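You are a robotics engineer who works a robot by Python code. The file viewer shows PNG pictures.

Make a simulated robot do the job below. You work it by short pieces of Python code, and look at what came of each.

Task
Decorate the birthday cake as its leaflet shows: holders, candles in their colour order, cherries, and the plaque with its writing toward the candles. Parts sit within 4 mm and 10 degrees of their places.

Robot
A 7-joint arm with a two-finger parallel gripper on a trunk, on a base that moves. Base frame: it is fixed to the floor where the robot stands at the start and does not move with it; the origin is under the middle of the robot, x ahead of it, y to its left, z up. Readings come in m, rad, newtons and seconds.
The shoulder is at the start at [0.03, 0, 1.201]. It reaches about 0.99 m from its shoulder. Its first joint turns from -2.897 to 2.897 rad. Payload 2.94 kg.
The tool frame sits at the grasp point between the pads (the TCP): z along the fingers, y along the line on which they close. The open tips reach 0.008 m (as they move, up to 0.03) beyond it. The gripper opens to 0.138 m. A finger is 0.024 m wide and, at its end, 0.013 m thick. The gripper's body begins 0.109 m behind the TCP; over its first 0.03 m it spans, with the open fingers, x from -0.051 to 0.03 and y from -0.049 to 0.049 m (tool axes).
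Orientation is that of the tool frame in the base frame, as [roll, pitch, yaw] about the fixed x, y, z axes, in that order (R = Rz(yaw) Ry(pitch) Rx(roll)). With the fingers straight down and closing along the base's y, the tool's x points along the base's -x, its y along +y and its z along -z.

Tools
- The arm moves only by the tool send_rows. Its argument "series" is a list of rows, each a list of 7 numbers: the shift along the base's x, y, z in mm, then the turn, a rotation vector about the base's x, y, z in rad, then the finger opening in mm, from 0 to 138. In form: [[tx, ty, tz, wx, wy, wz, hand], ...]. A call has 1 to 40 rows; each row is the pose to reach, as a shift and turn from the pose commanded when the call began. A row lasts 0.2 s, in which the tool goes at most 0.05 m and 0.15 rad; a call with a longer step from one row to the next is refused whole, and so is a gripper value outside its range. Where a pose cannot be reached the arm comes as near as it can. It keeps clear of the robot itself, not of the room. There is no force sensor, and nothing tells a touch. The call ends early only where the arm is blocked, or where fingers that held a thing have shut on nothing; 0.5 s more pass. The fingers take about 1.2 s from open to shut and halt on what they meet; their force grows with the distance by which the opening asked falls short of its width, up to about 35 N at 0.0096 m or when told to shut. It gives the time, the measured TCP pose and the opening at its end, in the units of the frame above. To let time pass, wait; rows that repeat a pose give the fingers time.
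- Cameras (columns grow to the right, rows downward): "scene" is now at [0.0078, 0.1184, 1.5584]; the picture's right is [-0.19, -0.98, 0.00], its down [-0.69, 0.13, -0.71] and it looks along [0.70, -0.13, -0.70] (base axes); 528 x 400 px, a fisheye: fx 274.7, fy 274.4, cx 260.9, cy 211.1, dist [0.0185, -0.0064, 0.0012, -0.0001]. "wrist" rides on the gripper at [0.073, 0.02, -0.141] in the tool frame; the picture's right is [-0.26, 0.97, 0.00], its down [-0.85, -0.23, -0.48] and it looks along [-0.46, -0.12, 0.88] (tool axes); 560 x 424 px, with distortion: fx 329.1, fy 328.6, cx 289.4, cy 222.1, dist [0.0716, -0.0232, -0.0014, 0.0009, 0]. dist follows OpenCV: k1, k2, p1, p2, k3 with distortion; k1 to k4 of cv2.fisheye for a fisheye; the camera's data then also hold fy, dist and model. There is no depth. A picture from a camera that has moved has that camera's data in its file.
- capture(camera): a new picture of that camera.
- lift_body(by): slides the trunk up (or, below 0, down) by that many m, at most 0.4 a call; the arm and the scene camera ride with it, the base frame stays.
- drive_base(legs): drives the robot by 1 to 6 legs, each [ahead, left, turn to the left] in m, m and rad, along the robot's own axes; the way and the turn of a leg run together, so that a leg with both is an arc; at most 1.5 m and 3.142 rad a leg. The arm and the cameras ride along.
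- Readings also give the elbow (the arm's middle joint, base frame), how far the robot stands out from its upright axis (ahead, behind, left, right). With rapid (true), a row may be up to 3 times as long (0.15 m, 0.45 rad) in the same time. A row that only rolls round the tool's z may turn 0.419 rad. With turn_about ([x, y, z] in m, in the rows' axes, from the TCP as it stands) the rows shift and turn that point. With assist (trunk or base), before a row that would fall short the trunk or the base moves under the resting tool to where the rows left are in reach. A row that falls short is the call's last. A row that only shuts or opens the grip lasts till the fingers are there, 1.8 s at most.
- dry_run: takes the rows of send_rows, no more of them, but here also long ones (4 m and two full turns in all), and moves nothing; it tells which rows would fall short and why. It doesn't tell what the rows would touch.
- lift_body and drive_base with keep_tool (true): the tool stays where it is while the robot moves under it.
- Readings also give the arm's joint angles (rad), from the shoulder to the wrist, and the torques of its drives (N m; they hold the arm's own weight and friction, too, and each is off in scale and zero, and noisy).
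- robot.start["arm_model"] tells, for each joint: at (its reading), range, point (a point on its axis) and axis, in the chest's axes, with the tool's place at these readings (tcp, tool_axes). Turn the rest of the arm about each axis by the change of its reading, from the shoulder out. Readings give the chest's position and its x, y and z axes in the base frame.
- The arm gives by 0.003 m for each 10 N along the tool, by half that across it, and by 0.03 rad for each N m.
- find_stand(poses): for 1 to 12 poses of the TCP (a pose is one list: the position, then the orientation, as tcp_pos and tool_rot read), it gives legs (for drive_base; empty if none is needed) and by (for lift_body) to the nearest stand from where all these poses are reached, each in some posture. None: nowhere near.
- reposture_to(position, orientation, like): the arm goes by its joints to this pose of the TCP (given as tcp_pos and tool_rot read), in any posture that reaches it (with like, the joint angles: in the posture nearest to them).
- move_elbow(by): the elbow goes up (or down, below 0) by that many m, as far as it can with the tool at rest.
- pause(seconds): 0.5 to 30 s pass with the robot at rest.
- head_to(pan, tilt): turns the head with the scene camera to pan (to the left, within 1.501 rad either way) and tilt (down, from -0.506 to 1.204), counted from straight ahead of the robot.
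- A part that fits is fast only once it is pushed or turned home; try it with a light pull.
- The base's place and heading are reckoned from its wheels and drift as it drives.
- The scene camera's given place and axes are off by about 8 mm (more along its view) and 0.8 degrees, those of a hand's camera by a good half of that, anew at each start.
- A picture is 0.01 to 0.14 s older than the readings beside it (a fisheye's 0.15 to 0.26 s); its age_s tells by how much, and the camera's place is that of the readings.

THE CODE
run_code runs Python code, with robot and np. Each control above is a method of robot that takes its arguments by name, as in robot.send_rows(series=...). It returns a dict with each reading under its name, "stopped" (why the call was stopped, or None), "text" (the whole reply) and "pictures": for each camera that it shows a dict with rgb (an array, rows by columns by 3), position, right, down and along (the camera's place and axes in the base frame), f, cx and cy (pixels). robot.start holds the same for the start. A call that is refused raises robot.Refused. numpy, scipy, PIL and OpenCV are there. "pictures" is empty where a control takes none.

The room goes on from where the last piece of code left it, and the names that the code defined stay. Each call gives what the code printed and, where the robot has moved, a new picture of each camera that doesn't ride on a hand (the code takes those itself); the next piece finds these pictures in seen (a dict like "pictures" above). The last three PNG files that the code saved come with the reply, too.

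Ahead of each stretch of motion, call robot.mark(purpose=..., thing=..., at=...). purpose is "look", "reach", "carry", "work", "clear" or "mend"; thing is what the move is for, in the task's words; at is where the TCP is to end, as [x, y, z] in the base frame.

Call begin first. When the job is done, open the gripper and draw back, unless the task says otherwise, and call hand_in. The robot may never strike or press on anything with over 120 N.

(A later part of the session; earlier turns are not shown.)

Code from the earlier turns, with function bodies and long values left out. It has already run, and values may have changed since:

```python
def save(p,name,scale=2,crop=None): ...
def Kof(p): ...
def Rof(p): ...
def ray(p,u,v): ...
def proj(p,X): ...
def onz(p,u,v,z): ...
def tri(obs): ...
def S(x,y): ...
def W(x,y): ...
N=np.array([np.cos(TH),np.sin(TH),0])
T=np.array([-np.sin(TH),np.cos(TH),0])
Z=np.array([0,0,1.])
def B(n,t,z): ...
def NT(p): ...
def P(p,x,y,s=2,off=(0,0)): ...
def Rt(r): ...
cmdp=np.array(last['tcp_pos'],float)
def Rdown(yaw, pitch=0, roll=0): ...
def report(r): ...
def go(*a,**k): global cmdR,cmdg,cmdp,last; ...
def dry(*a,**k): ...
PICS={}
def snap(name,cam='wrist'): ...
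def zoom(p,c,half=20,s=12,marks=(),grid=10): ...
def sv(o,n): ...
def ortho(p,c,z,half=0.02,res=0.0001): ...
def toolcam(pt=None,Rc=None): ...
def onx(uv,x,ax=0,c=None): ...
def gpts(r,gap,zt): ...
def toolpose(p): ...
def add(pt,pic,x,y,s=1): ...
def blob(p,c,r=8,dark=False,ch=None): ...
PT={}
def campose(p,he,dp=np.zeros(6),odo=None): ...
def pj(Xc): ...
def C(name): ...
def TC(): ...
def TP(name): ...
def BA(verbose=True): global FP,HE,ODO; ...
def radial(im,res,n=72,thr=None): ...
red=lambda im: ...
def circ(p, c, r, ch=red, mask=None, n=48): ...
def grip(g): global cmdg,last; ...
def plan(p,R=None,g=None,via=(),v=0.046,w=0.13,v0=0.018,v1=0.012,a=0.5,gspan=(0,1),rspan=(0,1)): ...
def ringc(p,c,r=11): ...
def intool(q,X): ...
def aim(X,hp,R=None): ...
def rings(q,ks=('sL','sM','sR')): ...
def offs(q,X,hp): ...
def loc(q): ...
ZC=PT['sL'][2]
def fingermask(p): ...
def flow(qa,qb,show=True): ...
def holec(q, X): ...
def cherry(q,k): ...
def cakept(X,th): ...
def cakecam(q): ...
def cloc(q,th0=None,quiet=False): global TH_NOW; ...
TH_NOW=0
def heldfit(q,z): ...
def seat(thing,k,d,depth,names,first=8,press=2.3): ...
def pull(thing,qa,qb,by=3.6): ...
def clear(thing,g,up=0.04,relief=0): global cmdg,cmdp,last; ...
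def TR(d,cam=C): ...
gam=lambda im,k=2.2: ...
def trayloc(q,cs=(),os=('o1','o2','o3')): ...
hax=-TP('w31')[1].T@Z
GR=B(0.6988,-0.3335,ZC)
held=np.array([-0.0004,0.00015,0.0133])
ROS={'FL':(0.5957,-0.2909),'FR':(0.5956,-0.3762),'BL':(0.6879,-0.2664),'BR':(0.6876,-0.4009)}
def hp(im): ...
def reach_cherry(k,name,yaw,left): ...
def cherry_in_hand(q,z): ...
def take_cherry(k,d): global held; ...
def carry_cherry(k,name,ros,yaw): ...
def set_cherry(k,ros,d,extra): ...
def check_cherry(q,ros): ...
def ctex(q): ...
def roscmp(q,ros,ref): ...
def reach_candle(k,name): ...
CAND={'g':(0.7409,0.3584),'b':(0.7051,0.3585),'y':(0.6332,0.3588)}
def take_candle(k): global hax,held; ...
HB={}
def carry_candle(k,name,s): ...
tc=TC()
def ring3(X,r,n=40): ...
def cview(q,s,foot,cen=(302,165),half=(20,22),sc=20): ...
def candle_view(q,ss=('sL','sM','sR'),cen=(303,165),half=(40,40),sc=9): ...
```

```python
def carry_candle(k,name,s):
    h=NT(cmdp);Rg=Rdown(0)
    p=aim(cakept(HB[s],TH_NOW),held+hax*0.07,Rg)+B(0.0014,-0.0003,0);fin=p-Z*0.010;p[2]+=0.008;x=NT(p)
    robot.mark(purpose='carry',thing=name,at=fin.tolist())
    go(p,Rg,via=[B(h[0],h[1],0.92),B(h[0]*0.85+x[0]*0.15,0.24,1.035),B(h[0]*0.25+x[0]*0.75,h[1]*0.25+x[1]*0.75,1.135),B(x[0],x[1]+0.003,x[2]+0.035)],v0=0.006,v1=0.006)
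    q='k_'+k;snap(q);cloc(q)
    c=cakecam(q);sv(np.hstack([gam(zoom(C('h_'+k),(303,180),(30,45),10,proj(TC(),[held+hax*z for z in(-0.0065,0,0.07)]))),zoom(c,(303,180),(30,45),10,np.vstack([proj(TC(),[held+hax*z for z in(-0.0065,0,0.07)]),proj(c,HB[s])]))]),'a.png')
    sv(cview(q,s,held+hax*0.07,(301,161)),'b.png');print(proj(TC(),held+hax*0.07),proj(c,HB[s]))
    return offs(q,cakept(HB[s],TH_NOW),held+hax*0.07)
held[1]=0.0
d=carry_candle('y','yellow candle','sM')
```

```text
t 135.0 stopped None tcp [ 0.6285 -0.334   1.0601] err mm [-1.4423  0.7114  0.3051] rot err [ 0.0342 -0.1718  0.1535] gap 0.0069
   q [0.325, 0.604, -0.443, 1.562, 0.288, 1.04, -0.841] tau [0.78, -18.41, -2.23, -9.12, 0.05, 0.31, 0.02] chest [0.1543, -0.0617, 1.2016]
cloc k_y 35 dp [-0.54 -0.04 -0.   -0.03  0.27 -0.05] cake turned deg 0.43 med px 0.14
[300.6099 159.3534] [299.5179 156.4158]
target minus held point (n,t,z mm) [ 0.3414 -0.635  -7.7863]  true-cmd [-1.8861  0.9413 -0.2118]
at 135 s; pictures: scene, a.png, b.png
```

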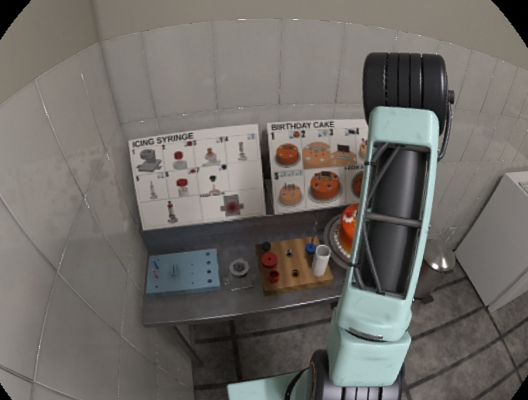

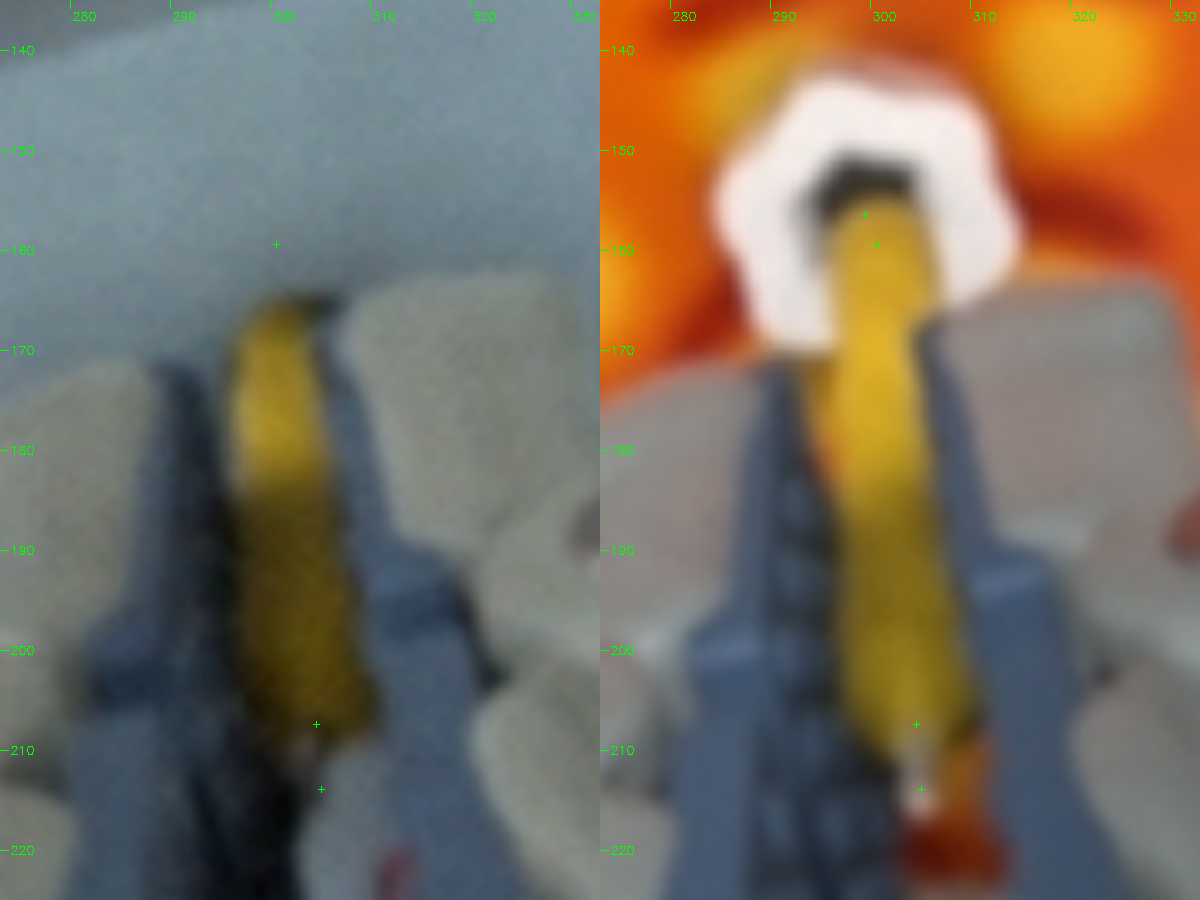

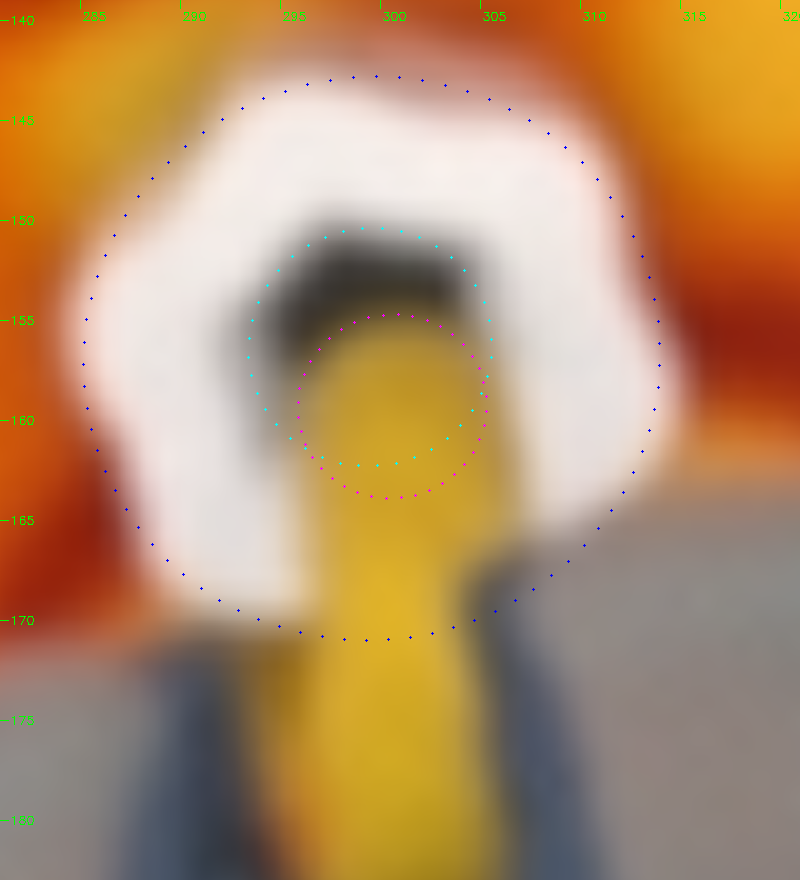

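```python
foot=onx((301.1,159.3),held[2]+0.070,2,tc)/1000
d=offs('k_y',cakept(HB['sM'],TH_NOW),foot)
go(cmdp+B(d[0]*0.7,d[1]*0.7,-4.6)/1000,v0=0.005,v1=0.003)
snap('m_y');cloc('m_y');d=offs('m_y',cakept(HB['sM'],TH_NOW),foot)
sv(cview('m_y','sM',foot,(301,161)),'a.png')
```

```text
target minus held point (n,t,z mm) [ 0.2927 -0.9442 -7.7862]  true-cmd [-1.8861  0.9413 -0.2118]
t 135.9 stopped None tcp [ 0.6298 -0.3353  1.0545] err mm [-0.3501  0.0733 -0.6949] rot err [ 0.1488 -0.1717  0.1537] gap 0.0069
   q [0.328, 0.611, -0.44, 1.566, 0.291, 1.03, -0.845] tau [0.25, -18.93, -2.51, -8.64, -0.18, 0.15, 0.08] chest [0.1543, -0.0618, 1.2016]
cloc m_y 31 dp [-0.9   0.5  -0.46  0.23  0.4   0.03] cake turned deg 0.48 med px 0.11
target minus held point (n,t,z mm) [ 0.1623 -0.0077 -2.3665]  true-cmd [-1.9528  0.5652 -1.0318]
at 136 s; pictures: scene, a.png
```

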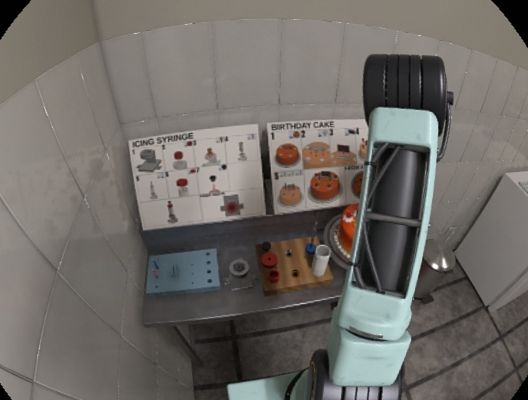

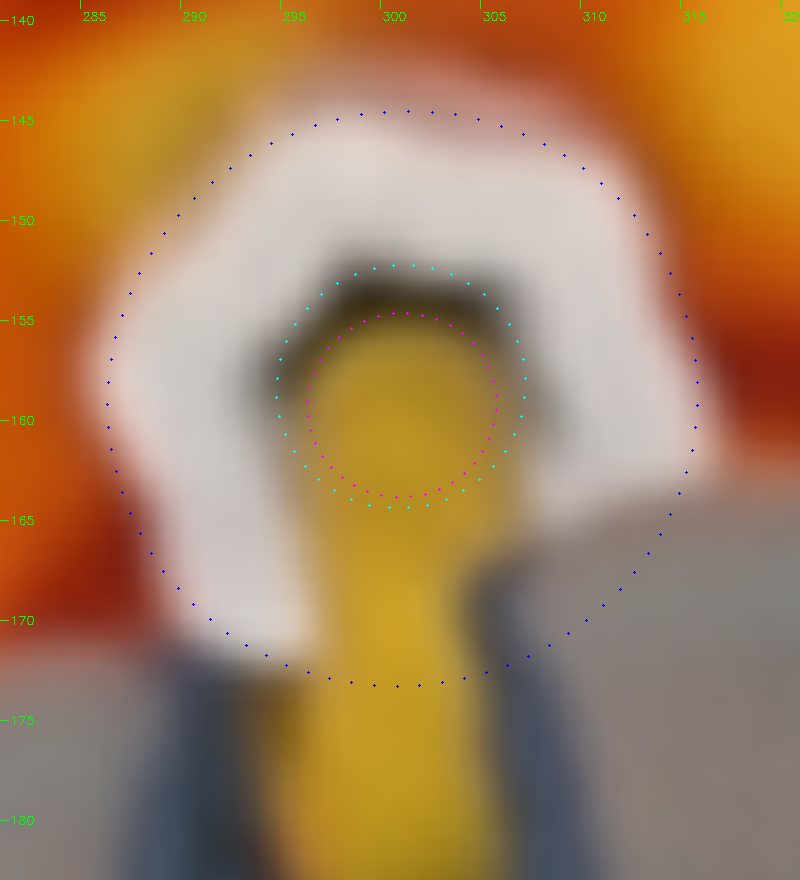

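```python
go(cmdp+B(0,0,d[2]-9.5-2.2)/1000,v=0.004,v0=0.003,v1=0.003)
snap('p_y');cloc('p_y');d=offs('p_y',cakept(HB['sM'],TH_NOW),foot)
sv(np.hstack([cview('p_y','sM',foot,(301,161)),zoom(C('p_y'),(303,190),(20,44),10,[(305,214.7)])]),'a.png')
print('green wick in tool',intool('p_y',cakept(HB['sR']+Z*0.0667,TH_NOW))*1000)
```

```text
t 136.8 stopped None tcp [ 0.6288 -0.3344  1.0429] err mm [-1.3201  0.9445  1.7717] rot err [ 0.034  -0.0573  0.1535] gap 0.0069
   q [0.333, 0.63, -0.433, 1.573, 0.297, 1.007, -0.848] tau [0.62, -16.2, -1.72, -7.98, 0.17, -0.19, 0.08] chest [0.1538, -0.0612, 1.2017]
cloc p_y 29 dp [-0.25 -0.1   0.18 -0.06  0.12 -0.04] cake turned deg 0.48 med px 0.10
target minus held point (n,t,z mm) [0.1559 0.2026 8.9388]  true-cmd [-1.8346  0.4371  1.7283]
green wick in tool [-17.2961 -37.2789  -1.9567]
at 137 s; pictures: scene, a.png
```

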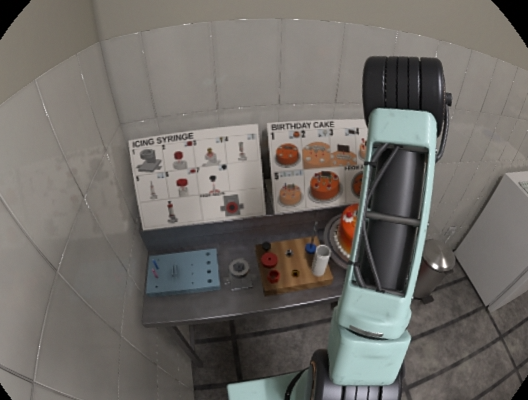

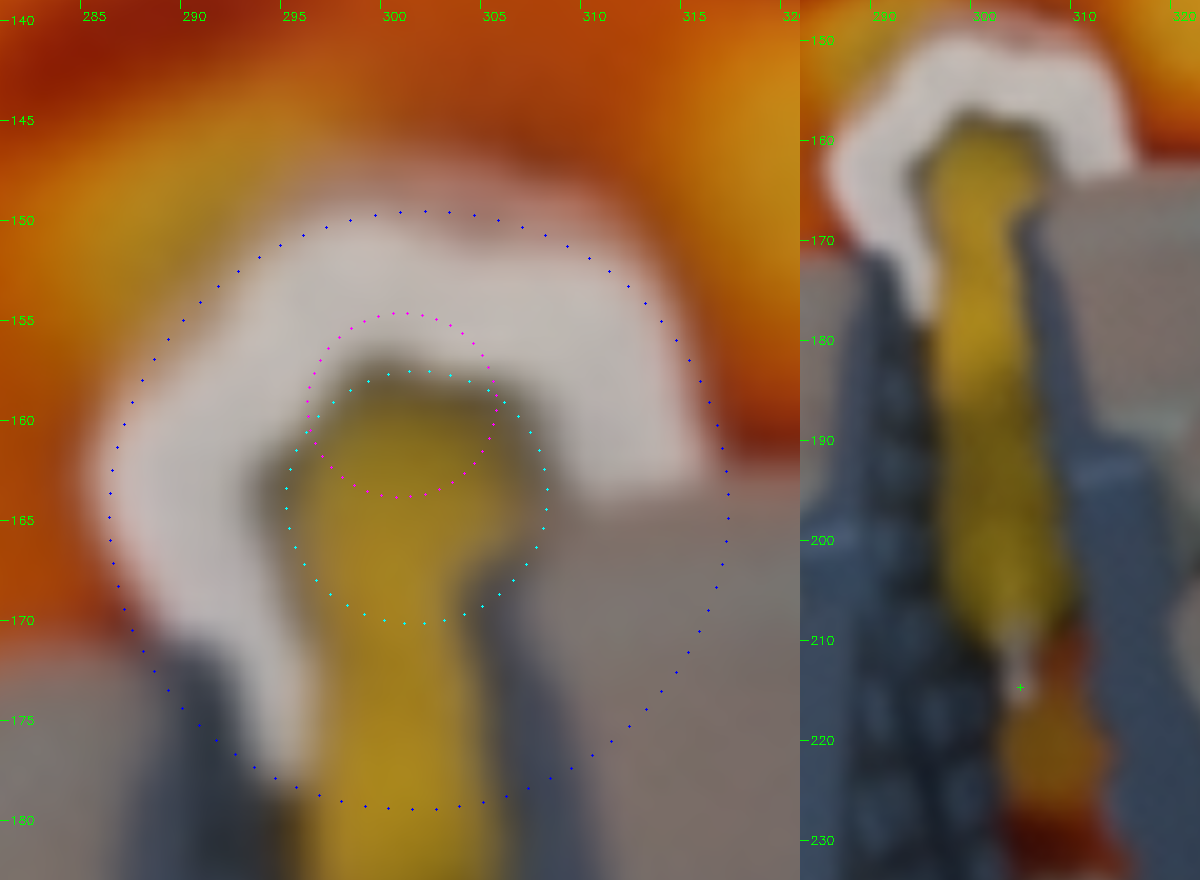

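```python
clear('yellow candle',16,up=0.052,relief=2.7)
snap('u_y');cloc('u_y');sv(candle_view('u_y',cen=(285,185),half=(60,60),sc=7),'c.png')
reach_candle('b','blue candle')
d=offs('r_b',B(*CAND['b'],0.873),np.array([0,0.0001,0.004]))
```

```text
t 138.5 stopped None tcp [ 0.6293 -0.3345  1.0934] err mm [-0.7848  0.8863  0.2717] rot err [ 0.034  -0.0573  0.0389] gap 0.0165
   q [0.323, 0.564, -0.449, 1.517, 0.26, 1.119, -0.82] tau [0.37, -18.43, -2.28, -9.08, -0.09, 0.33, 0.07] chest [0.1544, -0.0619, 1.2016]
cloc u_y 36 dp [0.03 0.03 0.1  0.01 0.04 0.01] cake turned deg 0.45 med px 0.08
t 142.7 stopped None tcp [0.7044 0.3583 0.9215] err mm [-1.2125  0.3235 -0.5   ] rot err [ 0.034  -0.0573  0.1535] gap 0.02
   q [-0.742, 1.03, -0.213, 1.148, 0.218, 0.984, 0.515] tau [0.51, -23.93, -1.66, -8.62, 0.05, 0.16, 0.01] chest [0.1542, -0.0616, 1.2015]
loc r_b [ 0.75 -0.02 -0.1   0.   -0.94  0.16] res [ 0.2 -0.   0.1  0.1 -0.3  0.1]
target minus held point (n,t,z mm) [  0.9125   0.1184 -43.4903]  true-cmd [-1.4164  0.2781 -1.5098]
at 143 s; pictures: scene, c.png, b.png, a.png
```

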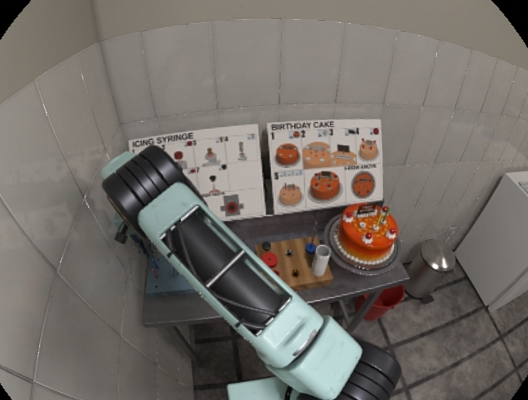

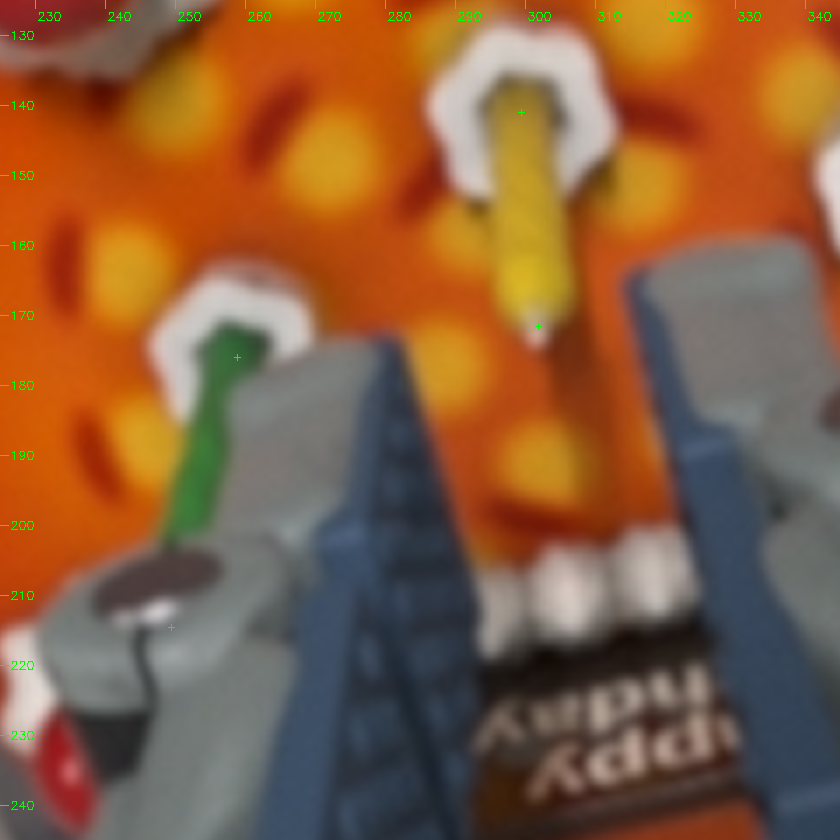

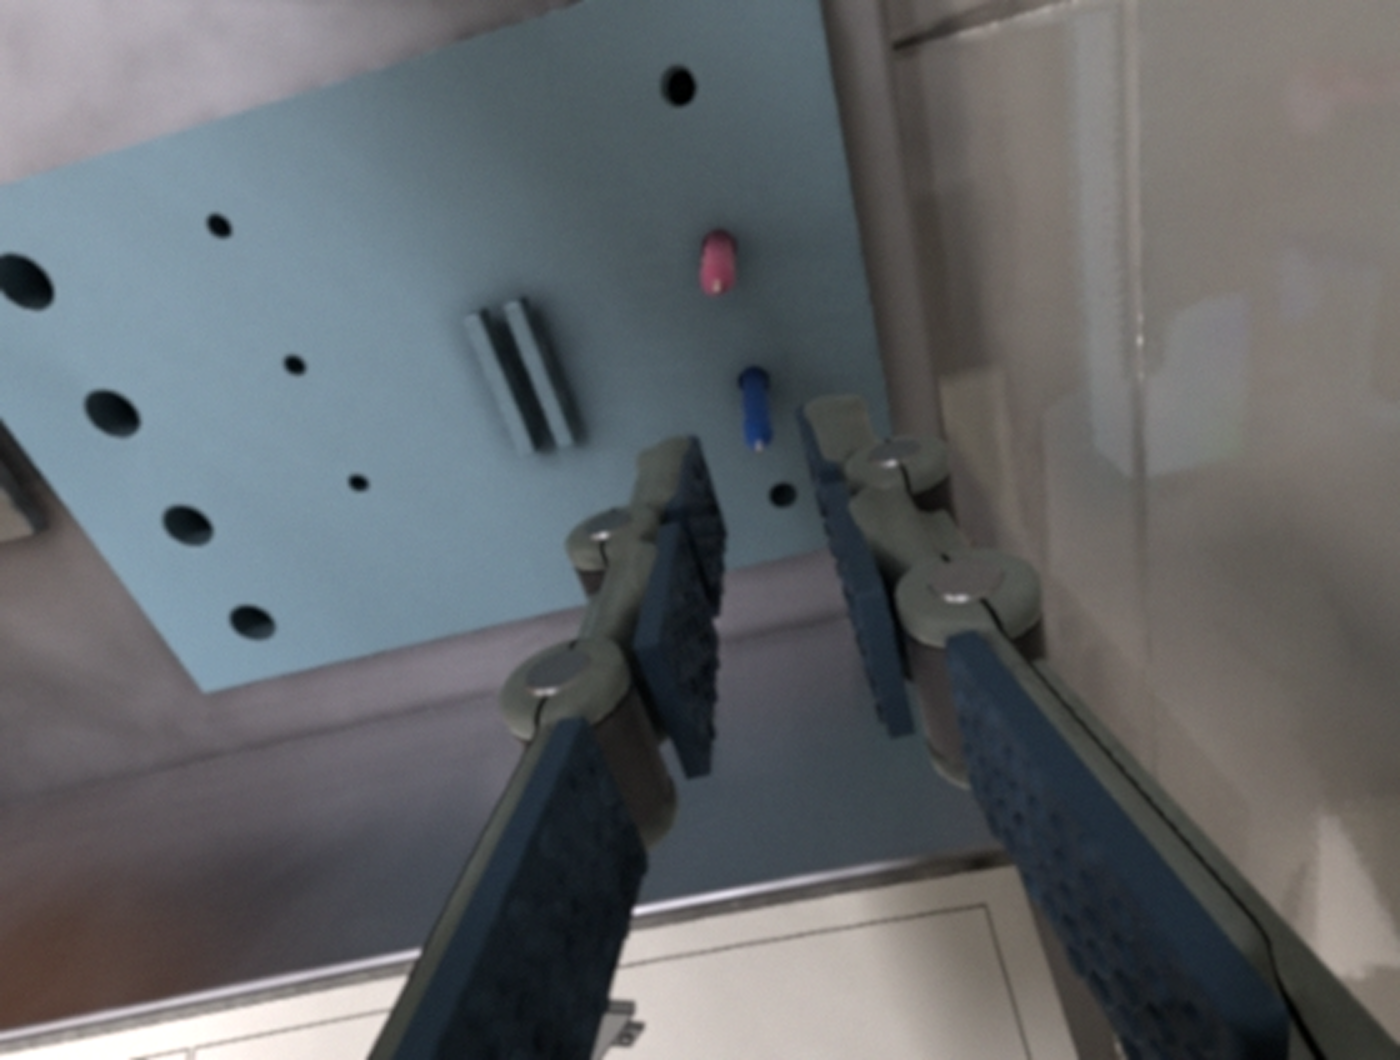

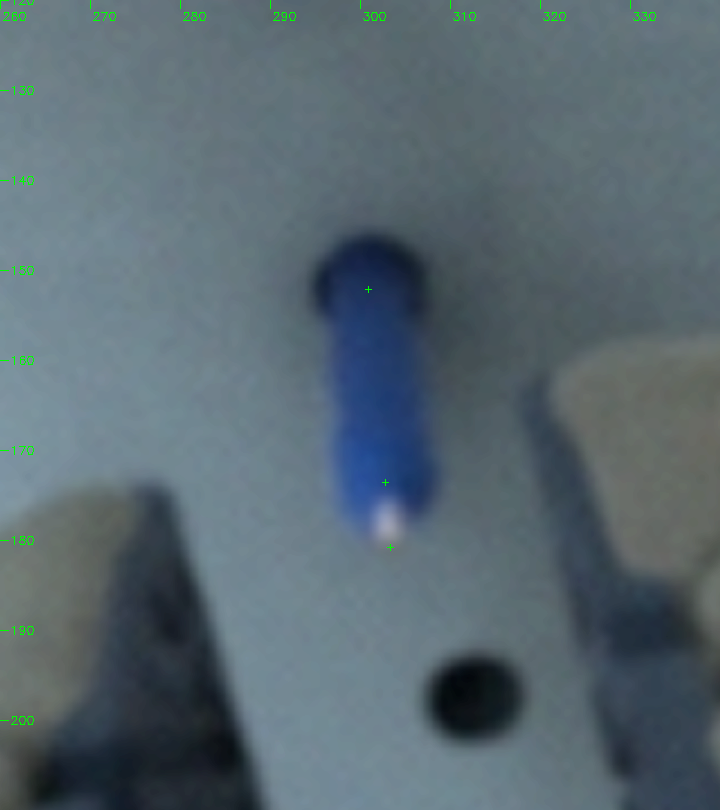

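```python
CAND['b']=(0.7046,0.3586)
take_candle('b')
```

```text
target minus held point (n,t,z mm) [  0.4125   0.2184 -43.4903]  true-cmd [-1.4164  0.2781 -1.5098]
t 143.7 stopped None tcp [0.7045 0.3582 0.8797] err mm [-1.4749 -0.0607  1.1903] rot err [ 0.1488 -0.1717  0.1537] gap 0.02
   q [-0.75, 1.103, -0.23, 1.134, 0.258, 0.93, 0.494] tau [0.87, -24.2, -1.78, -8.43, -0.01, 0.2, 0.01] chest [0.1541, -0.0607, 1.2002]
loc g_b [ 0.72  0.19 -0.54  0.45 -0.88  0.01] res [ 0.2  0.   0.2  0.1 -0.3 -0.1]
[ 0.2254 -0.1855  6.078 ]
t 144.4 stopped None tcp [0.7043 0.3578 0.8796] err mm [-1.6831 -0.4303  1.0903] rot err [ 0.1488 -0.1717  0.1537] gap 0.0068
   q [-0.75, 1.101, -0.23, 1.136, 0.258, 0.929, 0.494] tau [0.54, -23.89, -1.97, -8.59, -0.02, 0.24, 0.04] chest [0.1542, -0.0607, 1.2002]
loc h_b [ 0.65  0.1  -0.56  0.42 -0.77  0.07] res [ 0.2  0.1  0.1  0.1 -0.3 -0.1]
[-0.0453  0.2521  5.951 ] [ 0.0021 -0.0026  1.    ]
at 144 s; pictures: scene, a.png
```

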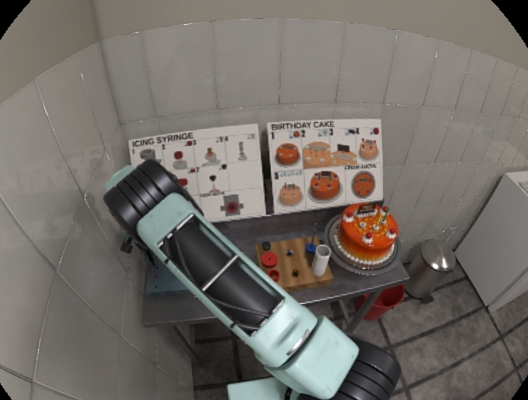

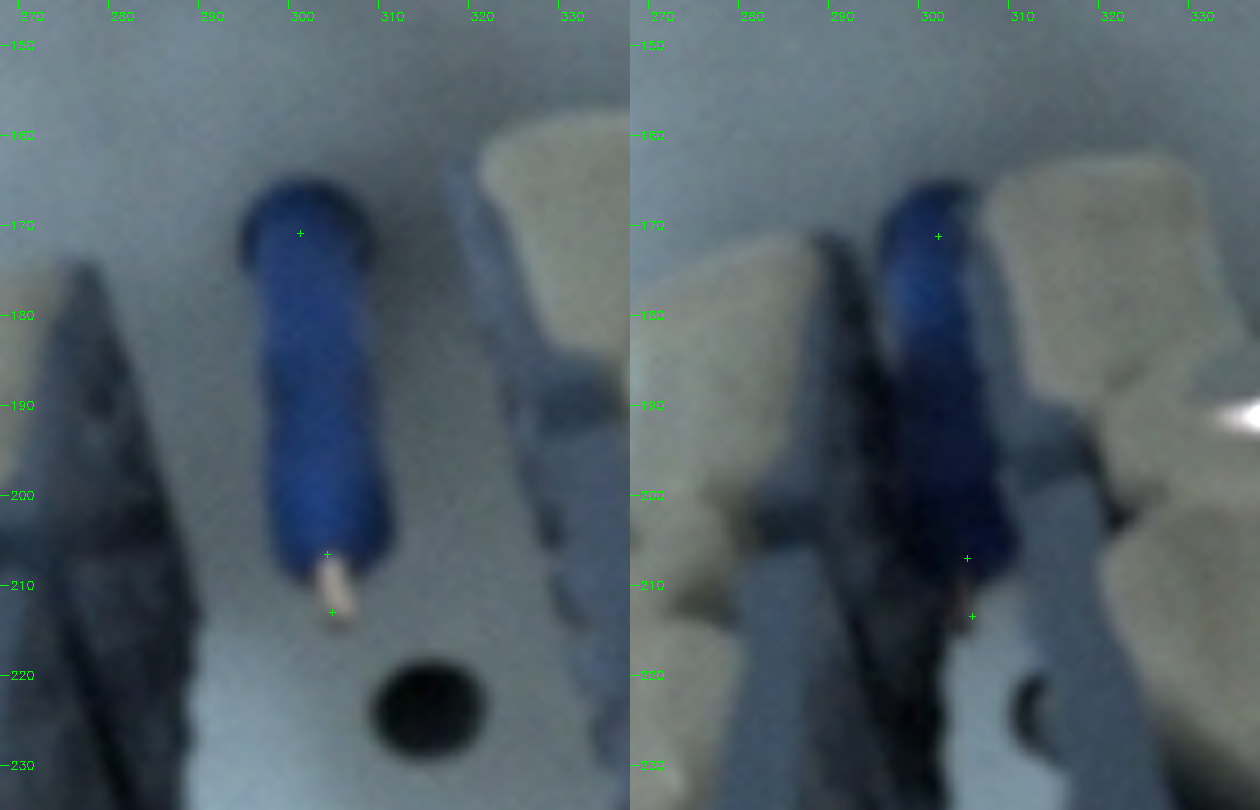

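```python
held[1]=0.0002
d=carry_candle('b','blue candle','sL')
```

```text
t 149.5 stopped None tcp [ 0.6439 -0.297   1.0622] err mm [-2.9021 -0.5237  0.2251] rot err [ 0.1488 -0.1717  0.1537] gap 0.0068
   q [0.227, 0.583, -0.469, 1.593, 0.297, 1.035, -0.777] tau [0.58, -17.72, -2.36, -9.19, -0.08, 0.24, 0.03] chest [0.1537, -0.0621, 1.2008]
cloc k_b 40 dp [ 0.06  0.18  0.09  0.04 -0.    0.03] cake turned deg 0.51 med px 0.10
[301.0596 159.6634] [301.6902 158.2696]
target minus held point (n,t,z mm) [ 1.799   0.2094 -8.272 ]  true-cmd [-3.3622 -0.1024  0.2719]
at 149 s; pictures: scene, a.png, b.png
```

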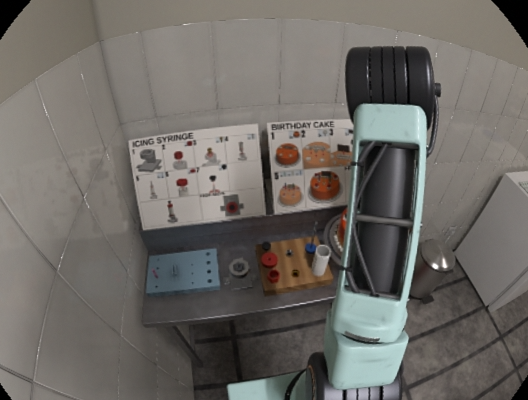

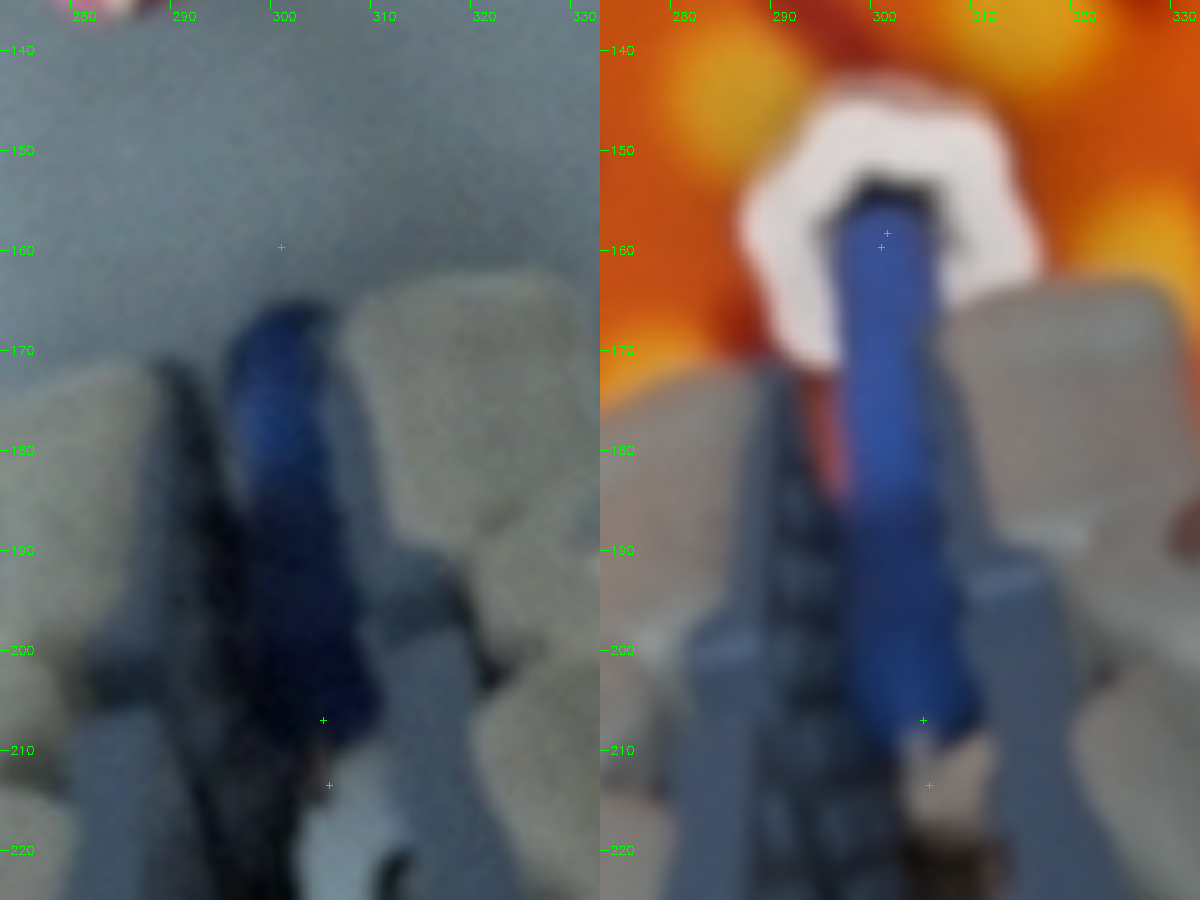

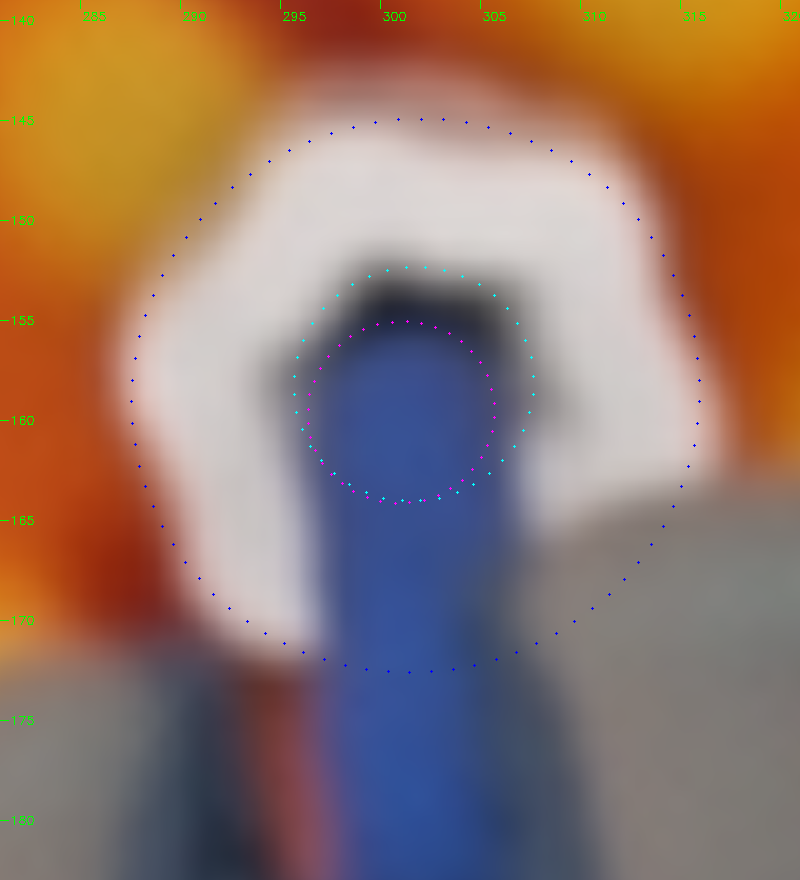

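```python
foot=onx((301.4,159.9),held[2]+0.070,2,tc)/1000
d=offs('k_b',cakept(HB['sL'],TH_NOW),foot)
go(cmdp+B(d[0]*0.8,d[1]*0.7,-5.0)/1000,v0=0.005,v1=0.003)
snap('m_b');cloc('m_b');d=offs('m_b',cakept(HB['sL'],TH_NOW),foot)
sv(cview('m_b','sL',foot,(301,161)),'a.png')
```

```text
target minus held point (n,t,z mm) [ 1.5896  0.037  -8.2724]  true-cmd [-3.3622 -0.1024  0.2719]
t 150.2 stopped None tcp [ 0.6459 -0.2962  1.0562] err mm [-2.205   0.2078 -0.7749] rot err [ 0.1486 -0.0571  0.1536] gap 0.0068
   q [0.227, 0.593, -0.466, 1.595, 0.298, 1.025, -0.775] tau [0.2, -18.07, -2.2, -9.02, 0.06, 0.22, 0.09] chest [0.1537, -0.0621, 1.2008]
cloc m_b 41 dp [-0.59  0.4   0.39  0.01  0.27 -0.05] cake turned deg 0.56 med px 0.10
target minus held point (n,t,z mm) [ 0.128  -0.6165 -2.5831]  true-cmd [-3.0339  0.5106 -0.4172]
at 150 s; pictures: scene, a.png
```

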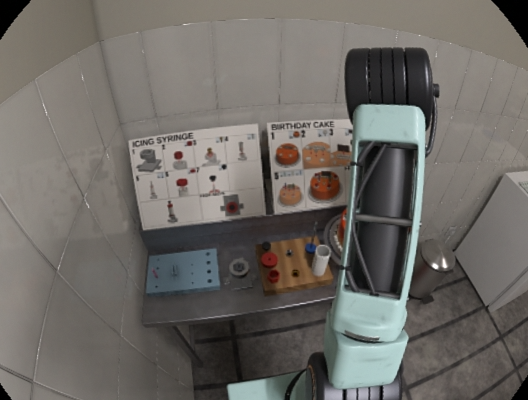

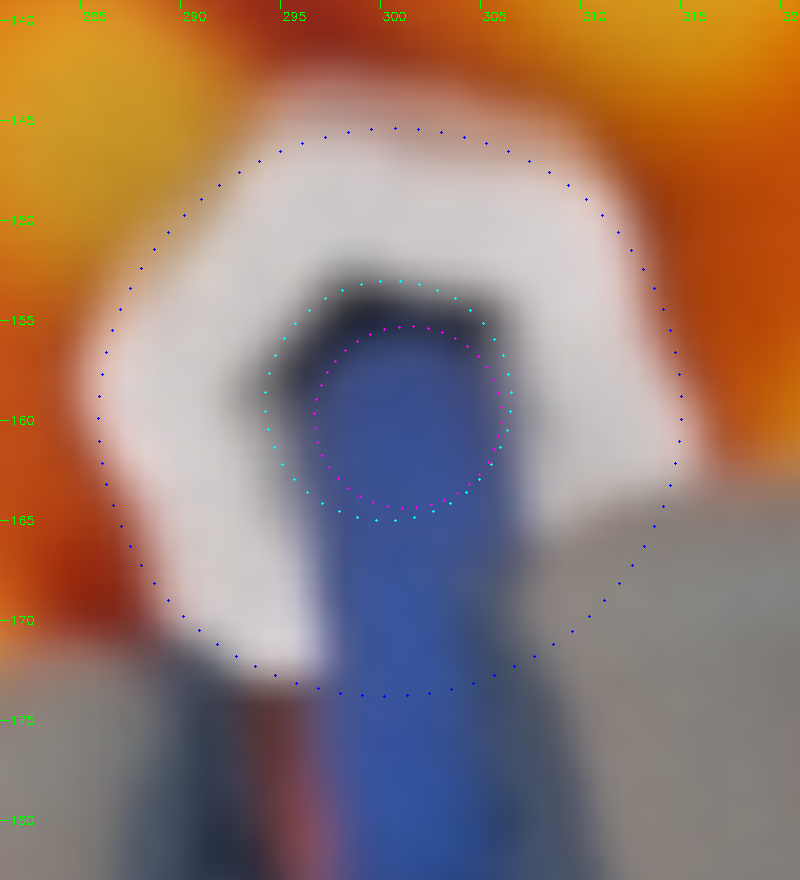

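```python
go(cmdp+B(0,-0.45,-6)/1000,via=[cmdp+B(0,-0.45,-0.8)/1000],v=0.004,v0=0.001,v1=0.004)
snap('n_b');cloc('n_b');d=offs('n_b',cakept(HB['sL'],TH_NOW),foot);q='n_b'
if d[2]>1.5:
    go(cmdp+B(0,0,d[2]-9.3-2.2)/1000,v=0.004,v0=0.004,v1=0.003)
    q='p_b';snap(q);cloc(q);d=offs(q,cakept(HB['sL'],TH_NOW),foot)
sv(np.hstack([cview(q,'sL',foot,(301,161)),zoom(C(q),(303,190),(20,44),10,[(305,214)])]),'a.png')
```

```text
t 151.2 stopped None tcp [ 0.6474 -0.2967  1.0495] err mm [-0.6145  0.1674 -1.4749] rot err [ 0.1486 -0.0571  0.1536] gap 0.0068
   q [0.23, 0.604, -0.461, 1.597, 0.304, 1.012, -0.777] tau [0.82, -18.8, -2.4, -8.76, -0.05, 0.24, 0.01] chest [0.1538, -0.0621, 1.2008]
cloc n_b 42 dp [-0.56  0.45  0.16  0.08  0.26 -0.05] cake turned deg 0.55 med px 0.11
target minus held point (n,t,z mm) [-1.1987 -0.7202  4.2697]  true-cmd [-1.754   1.087  -1.2699]
t 152.1 stopped None tcp [ 0.6469 -0.297   1.0446] err mm [-1.1655 -0.0903  0.8554] rot err [ 0.1486 -0.0571  0.1536] gap 0.0068
   q [0.234, 0.613, -0.457, 1.6, 0.307, 1.0, -0.78] tau [0.69, -16.9, -2.09, -8.74, 0.18, -0.01, 0.05] chest [0.1535, -0.0619, 1.2008]
cloc p_b 41 dp [-0.6   0.44 -0.35  0.2   0.26 -0.05] cake turned deg 0.39 med px 0.12
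target minus held point (n,t,z mm) [-0.9083 -0.3461  9.6669]  true-cmd [-1.9435  0.79    0.5634]
at 152 s; pictures: scene, a.png
```

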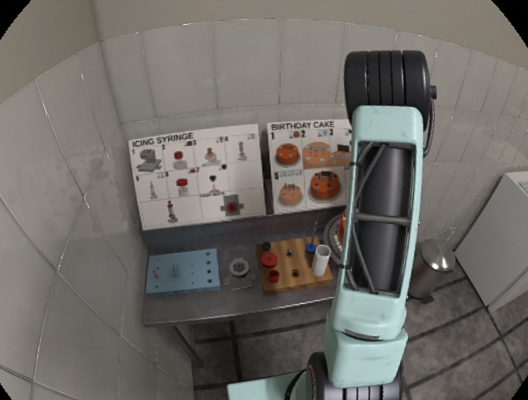

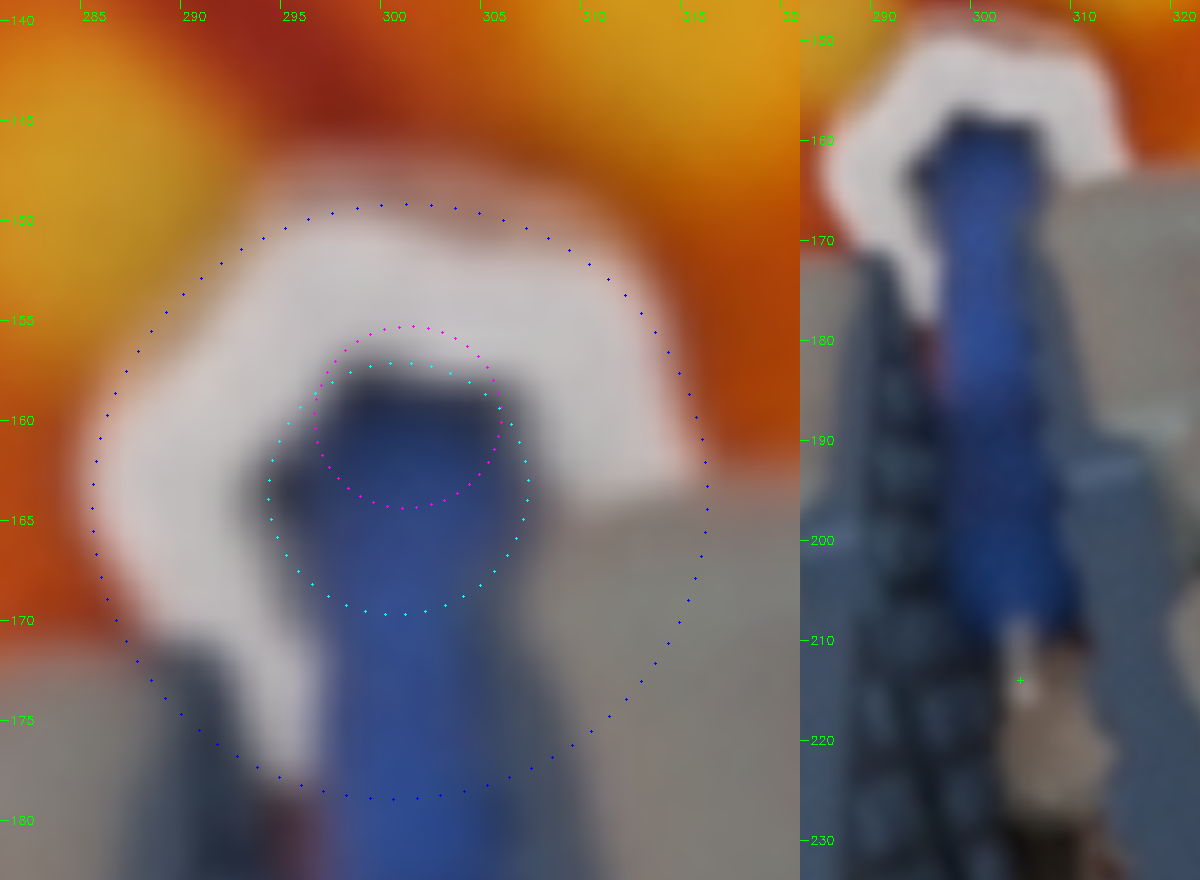

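```python
clear('blue candle',16,up=0.052,relief=2.2)
snap('u_b');cloc('u_b');sv(candle_view('u_b',cen=(255,165),half=(80,60),sc=7),'a.png')
p=B(0.675,-0.27,1.19)
robot.mark(purpose='clear',thing='the birthday cake',at=p.tolist())
go(p,None,138,via=[cmdp+B(0.004,0.004,0.04)],v=0.03,gspan=(0.15,1))
snap('fin');cloc('fin');save(PICS['fin']['rgb'][::-1,::-1],'b.png',2.5)
```

```text
t 153.8 stopped None tcp [ 0.646  -0.2969  1.0946] err mm [-2.0167 -0.0164 -1.1446] rot err [ 0.1486 -0.0571  0.1536] gap 0.0159
   q [0.225, 0.548, -0.473, 1.546, 0.269, 1.114, -0.752] tau [0.91, -17.52, -2.3, -9.59, 0.07, 0.35, 0.01] chest [0.1538, -0.0622, 1.2008]
cloc u_b 48 dp [ 0.27  0.01  0.64 -0.17 -0.17  0.05] cake turned deg 0.36 med px 0.09
t 155.3 stopped None tcp [ 0.6741 -0.2691  1.1891] err mm [-0.8923  0.8667 -0.9   ] rot err [-0.3205 -0.1718 -0.0189] gap 0.138
   q [0.175, 0.494, -0.473, 1.342, 0.222, 1.353, -0.639] tau [0.93, -17.23, -2.02, -10.12, 0.08, 0.19, 0.01] chest [0.1538, -0.0621, 1.2008]
cloc fin 52 dp [ 0.18  0.33  0.33  0.13 -0.13  0.04] cake turned deg 0.13 med px 0.13
at 155 s; pictures: scene, a.png, b.png
```

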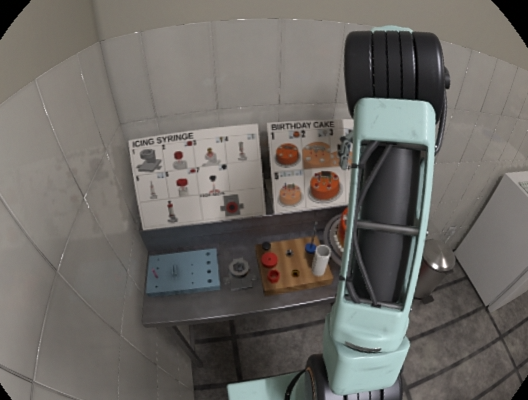

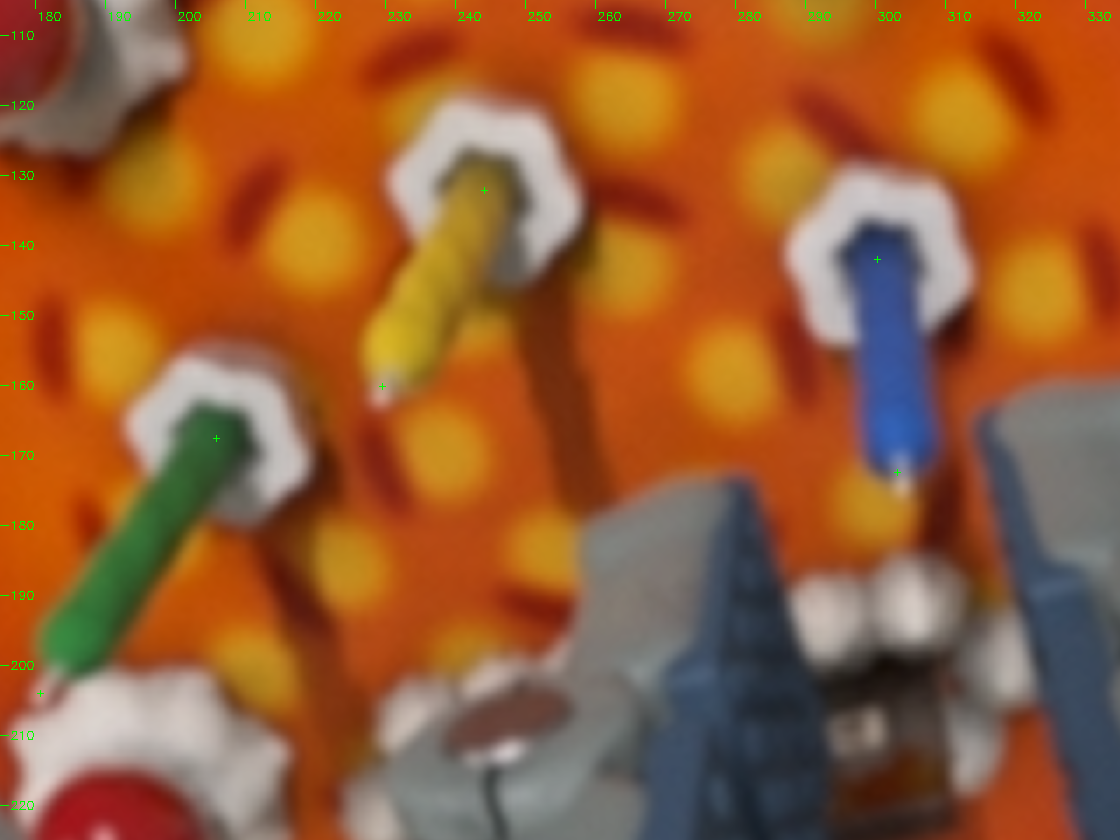

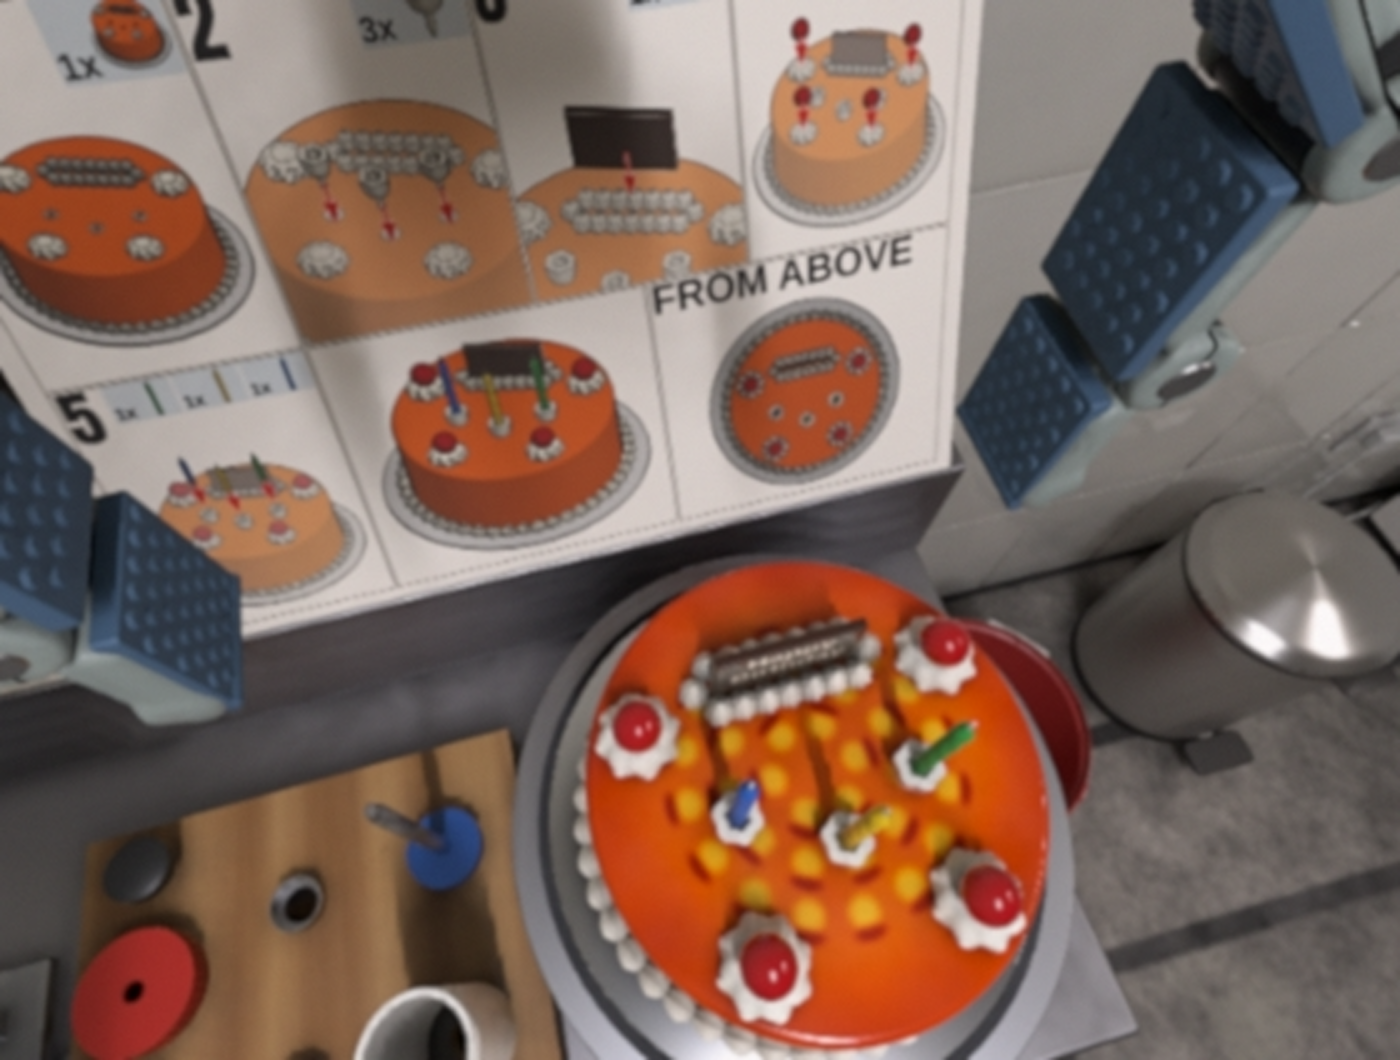

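```python
def sphere_outline(c,X,r=0.01,n=36):
    v=X-c['position'];D=np.linalg.norm(v);v/=D;a=np.cross(v,[1,0,0]);a/=np.linalg.norm(a);b=np.cross(v,a);s=r/D
    return proj(c,[c['position']+D*(v*np.sqrt(1-s*s)+s*(a*np.cos(t)+b*np.sin(t))) for t in np.arange(n)*2*np.pi/n])
from scipy.optimize import minimize
from scipy.ndimage import map_coordinates
rows=[]
for ros,qs in (('FL',['fin','u_b','u_y','u_g']),('FR',['fin','u_b','u_y','u_g']),('BL',['fin','u_c4','u_g','v_c4']),('BR',['fin','u_b','u_c4','k_b'])):
    X0=B(*ROS[ros],ZC+0.019);cs=[cakecam(q) for q in qs];ims=[c['rgb'].astype(float) for c in cs]
    def cost(x):
        s=0
        for c,im in zip(cs,ims):
            a=sphere_outline(c,X0+x/1000,0.0090);b=sphere_outline(c,X0+x/1000,0.0106)
            s+=np.sqrt(np.clip(map_coordinates(im[...,1],b.T[::-1],order=1)-map_coordinates(im[...,1],a.T[::-1],order=1),0,None)+1).sum()
        return -s
    x=minimize(cost,np.zeros(3),method='Nelder-Mead',options=dict(initial_simplex=np.vstack([np.zeros(3),np.eye(3)]),xatol=0.02)).x
    print(ros,'offset n,t',NT(x)[:2].round(1),'centre above icing',round(19+x[2],1))
    rows.append(np.hstack([zoom(c,proj(c,X0),28,4,sphere_outline(c,X0+x/1000,n=12),grid=1000) for c in cs]))
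sv(np.vstack(rows),'a.png')
c=cakecam('fin');M=[GR+T*s*0.031+N*u*0.002+Z*0.0396 for s in(1,-1) for u in(1,-1)]+[PT[s]+Z*0.0795 for s in('sL','sM','sR')]+[B(*ROS[r],ZC+0.018) for r in ROS]
sv(zoom(c,(240,105),(85,80),7,proj(c,M)),'b.png')
```

```text
FL offset n,t [ 0.8 -0.3] centre above icing 18.9
FR offset n,t [0.7 0.1] centre above icing 17.8
BL offset n,t [ 0.7 -0.1] centre above icing 17.2
BR offset n,t [ 0.7 -0.1] centre above icing 17.5
at 155 s; pictures: a.png, b.png
```

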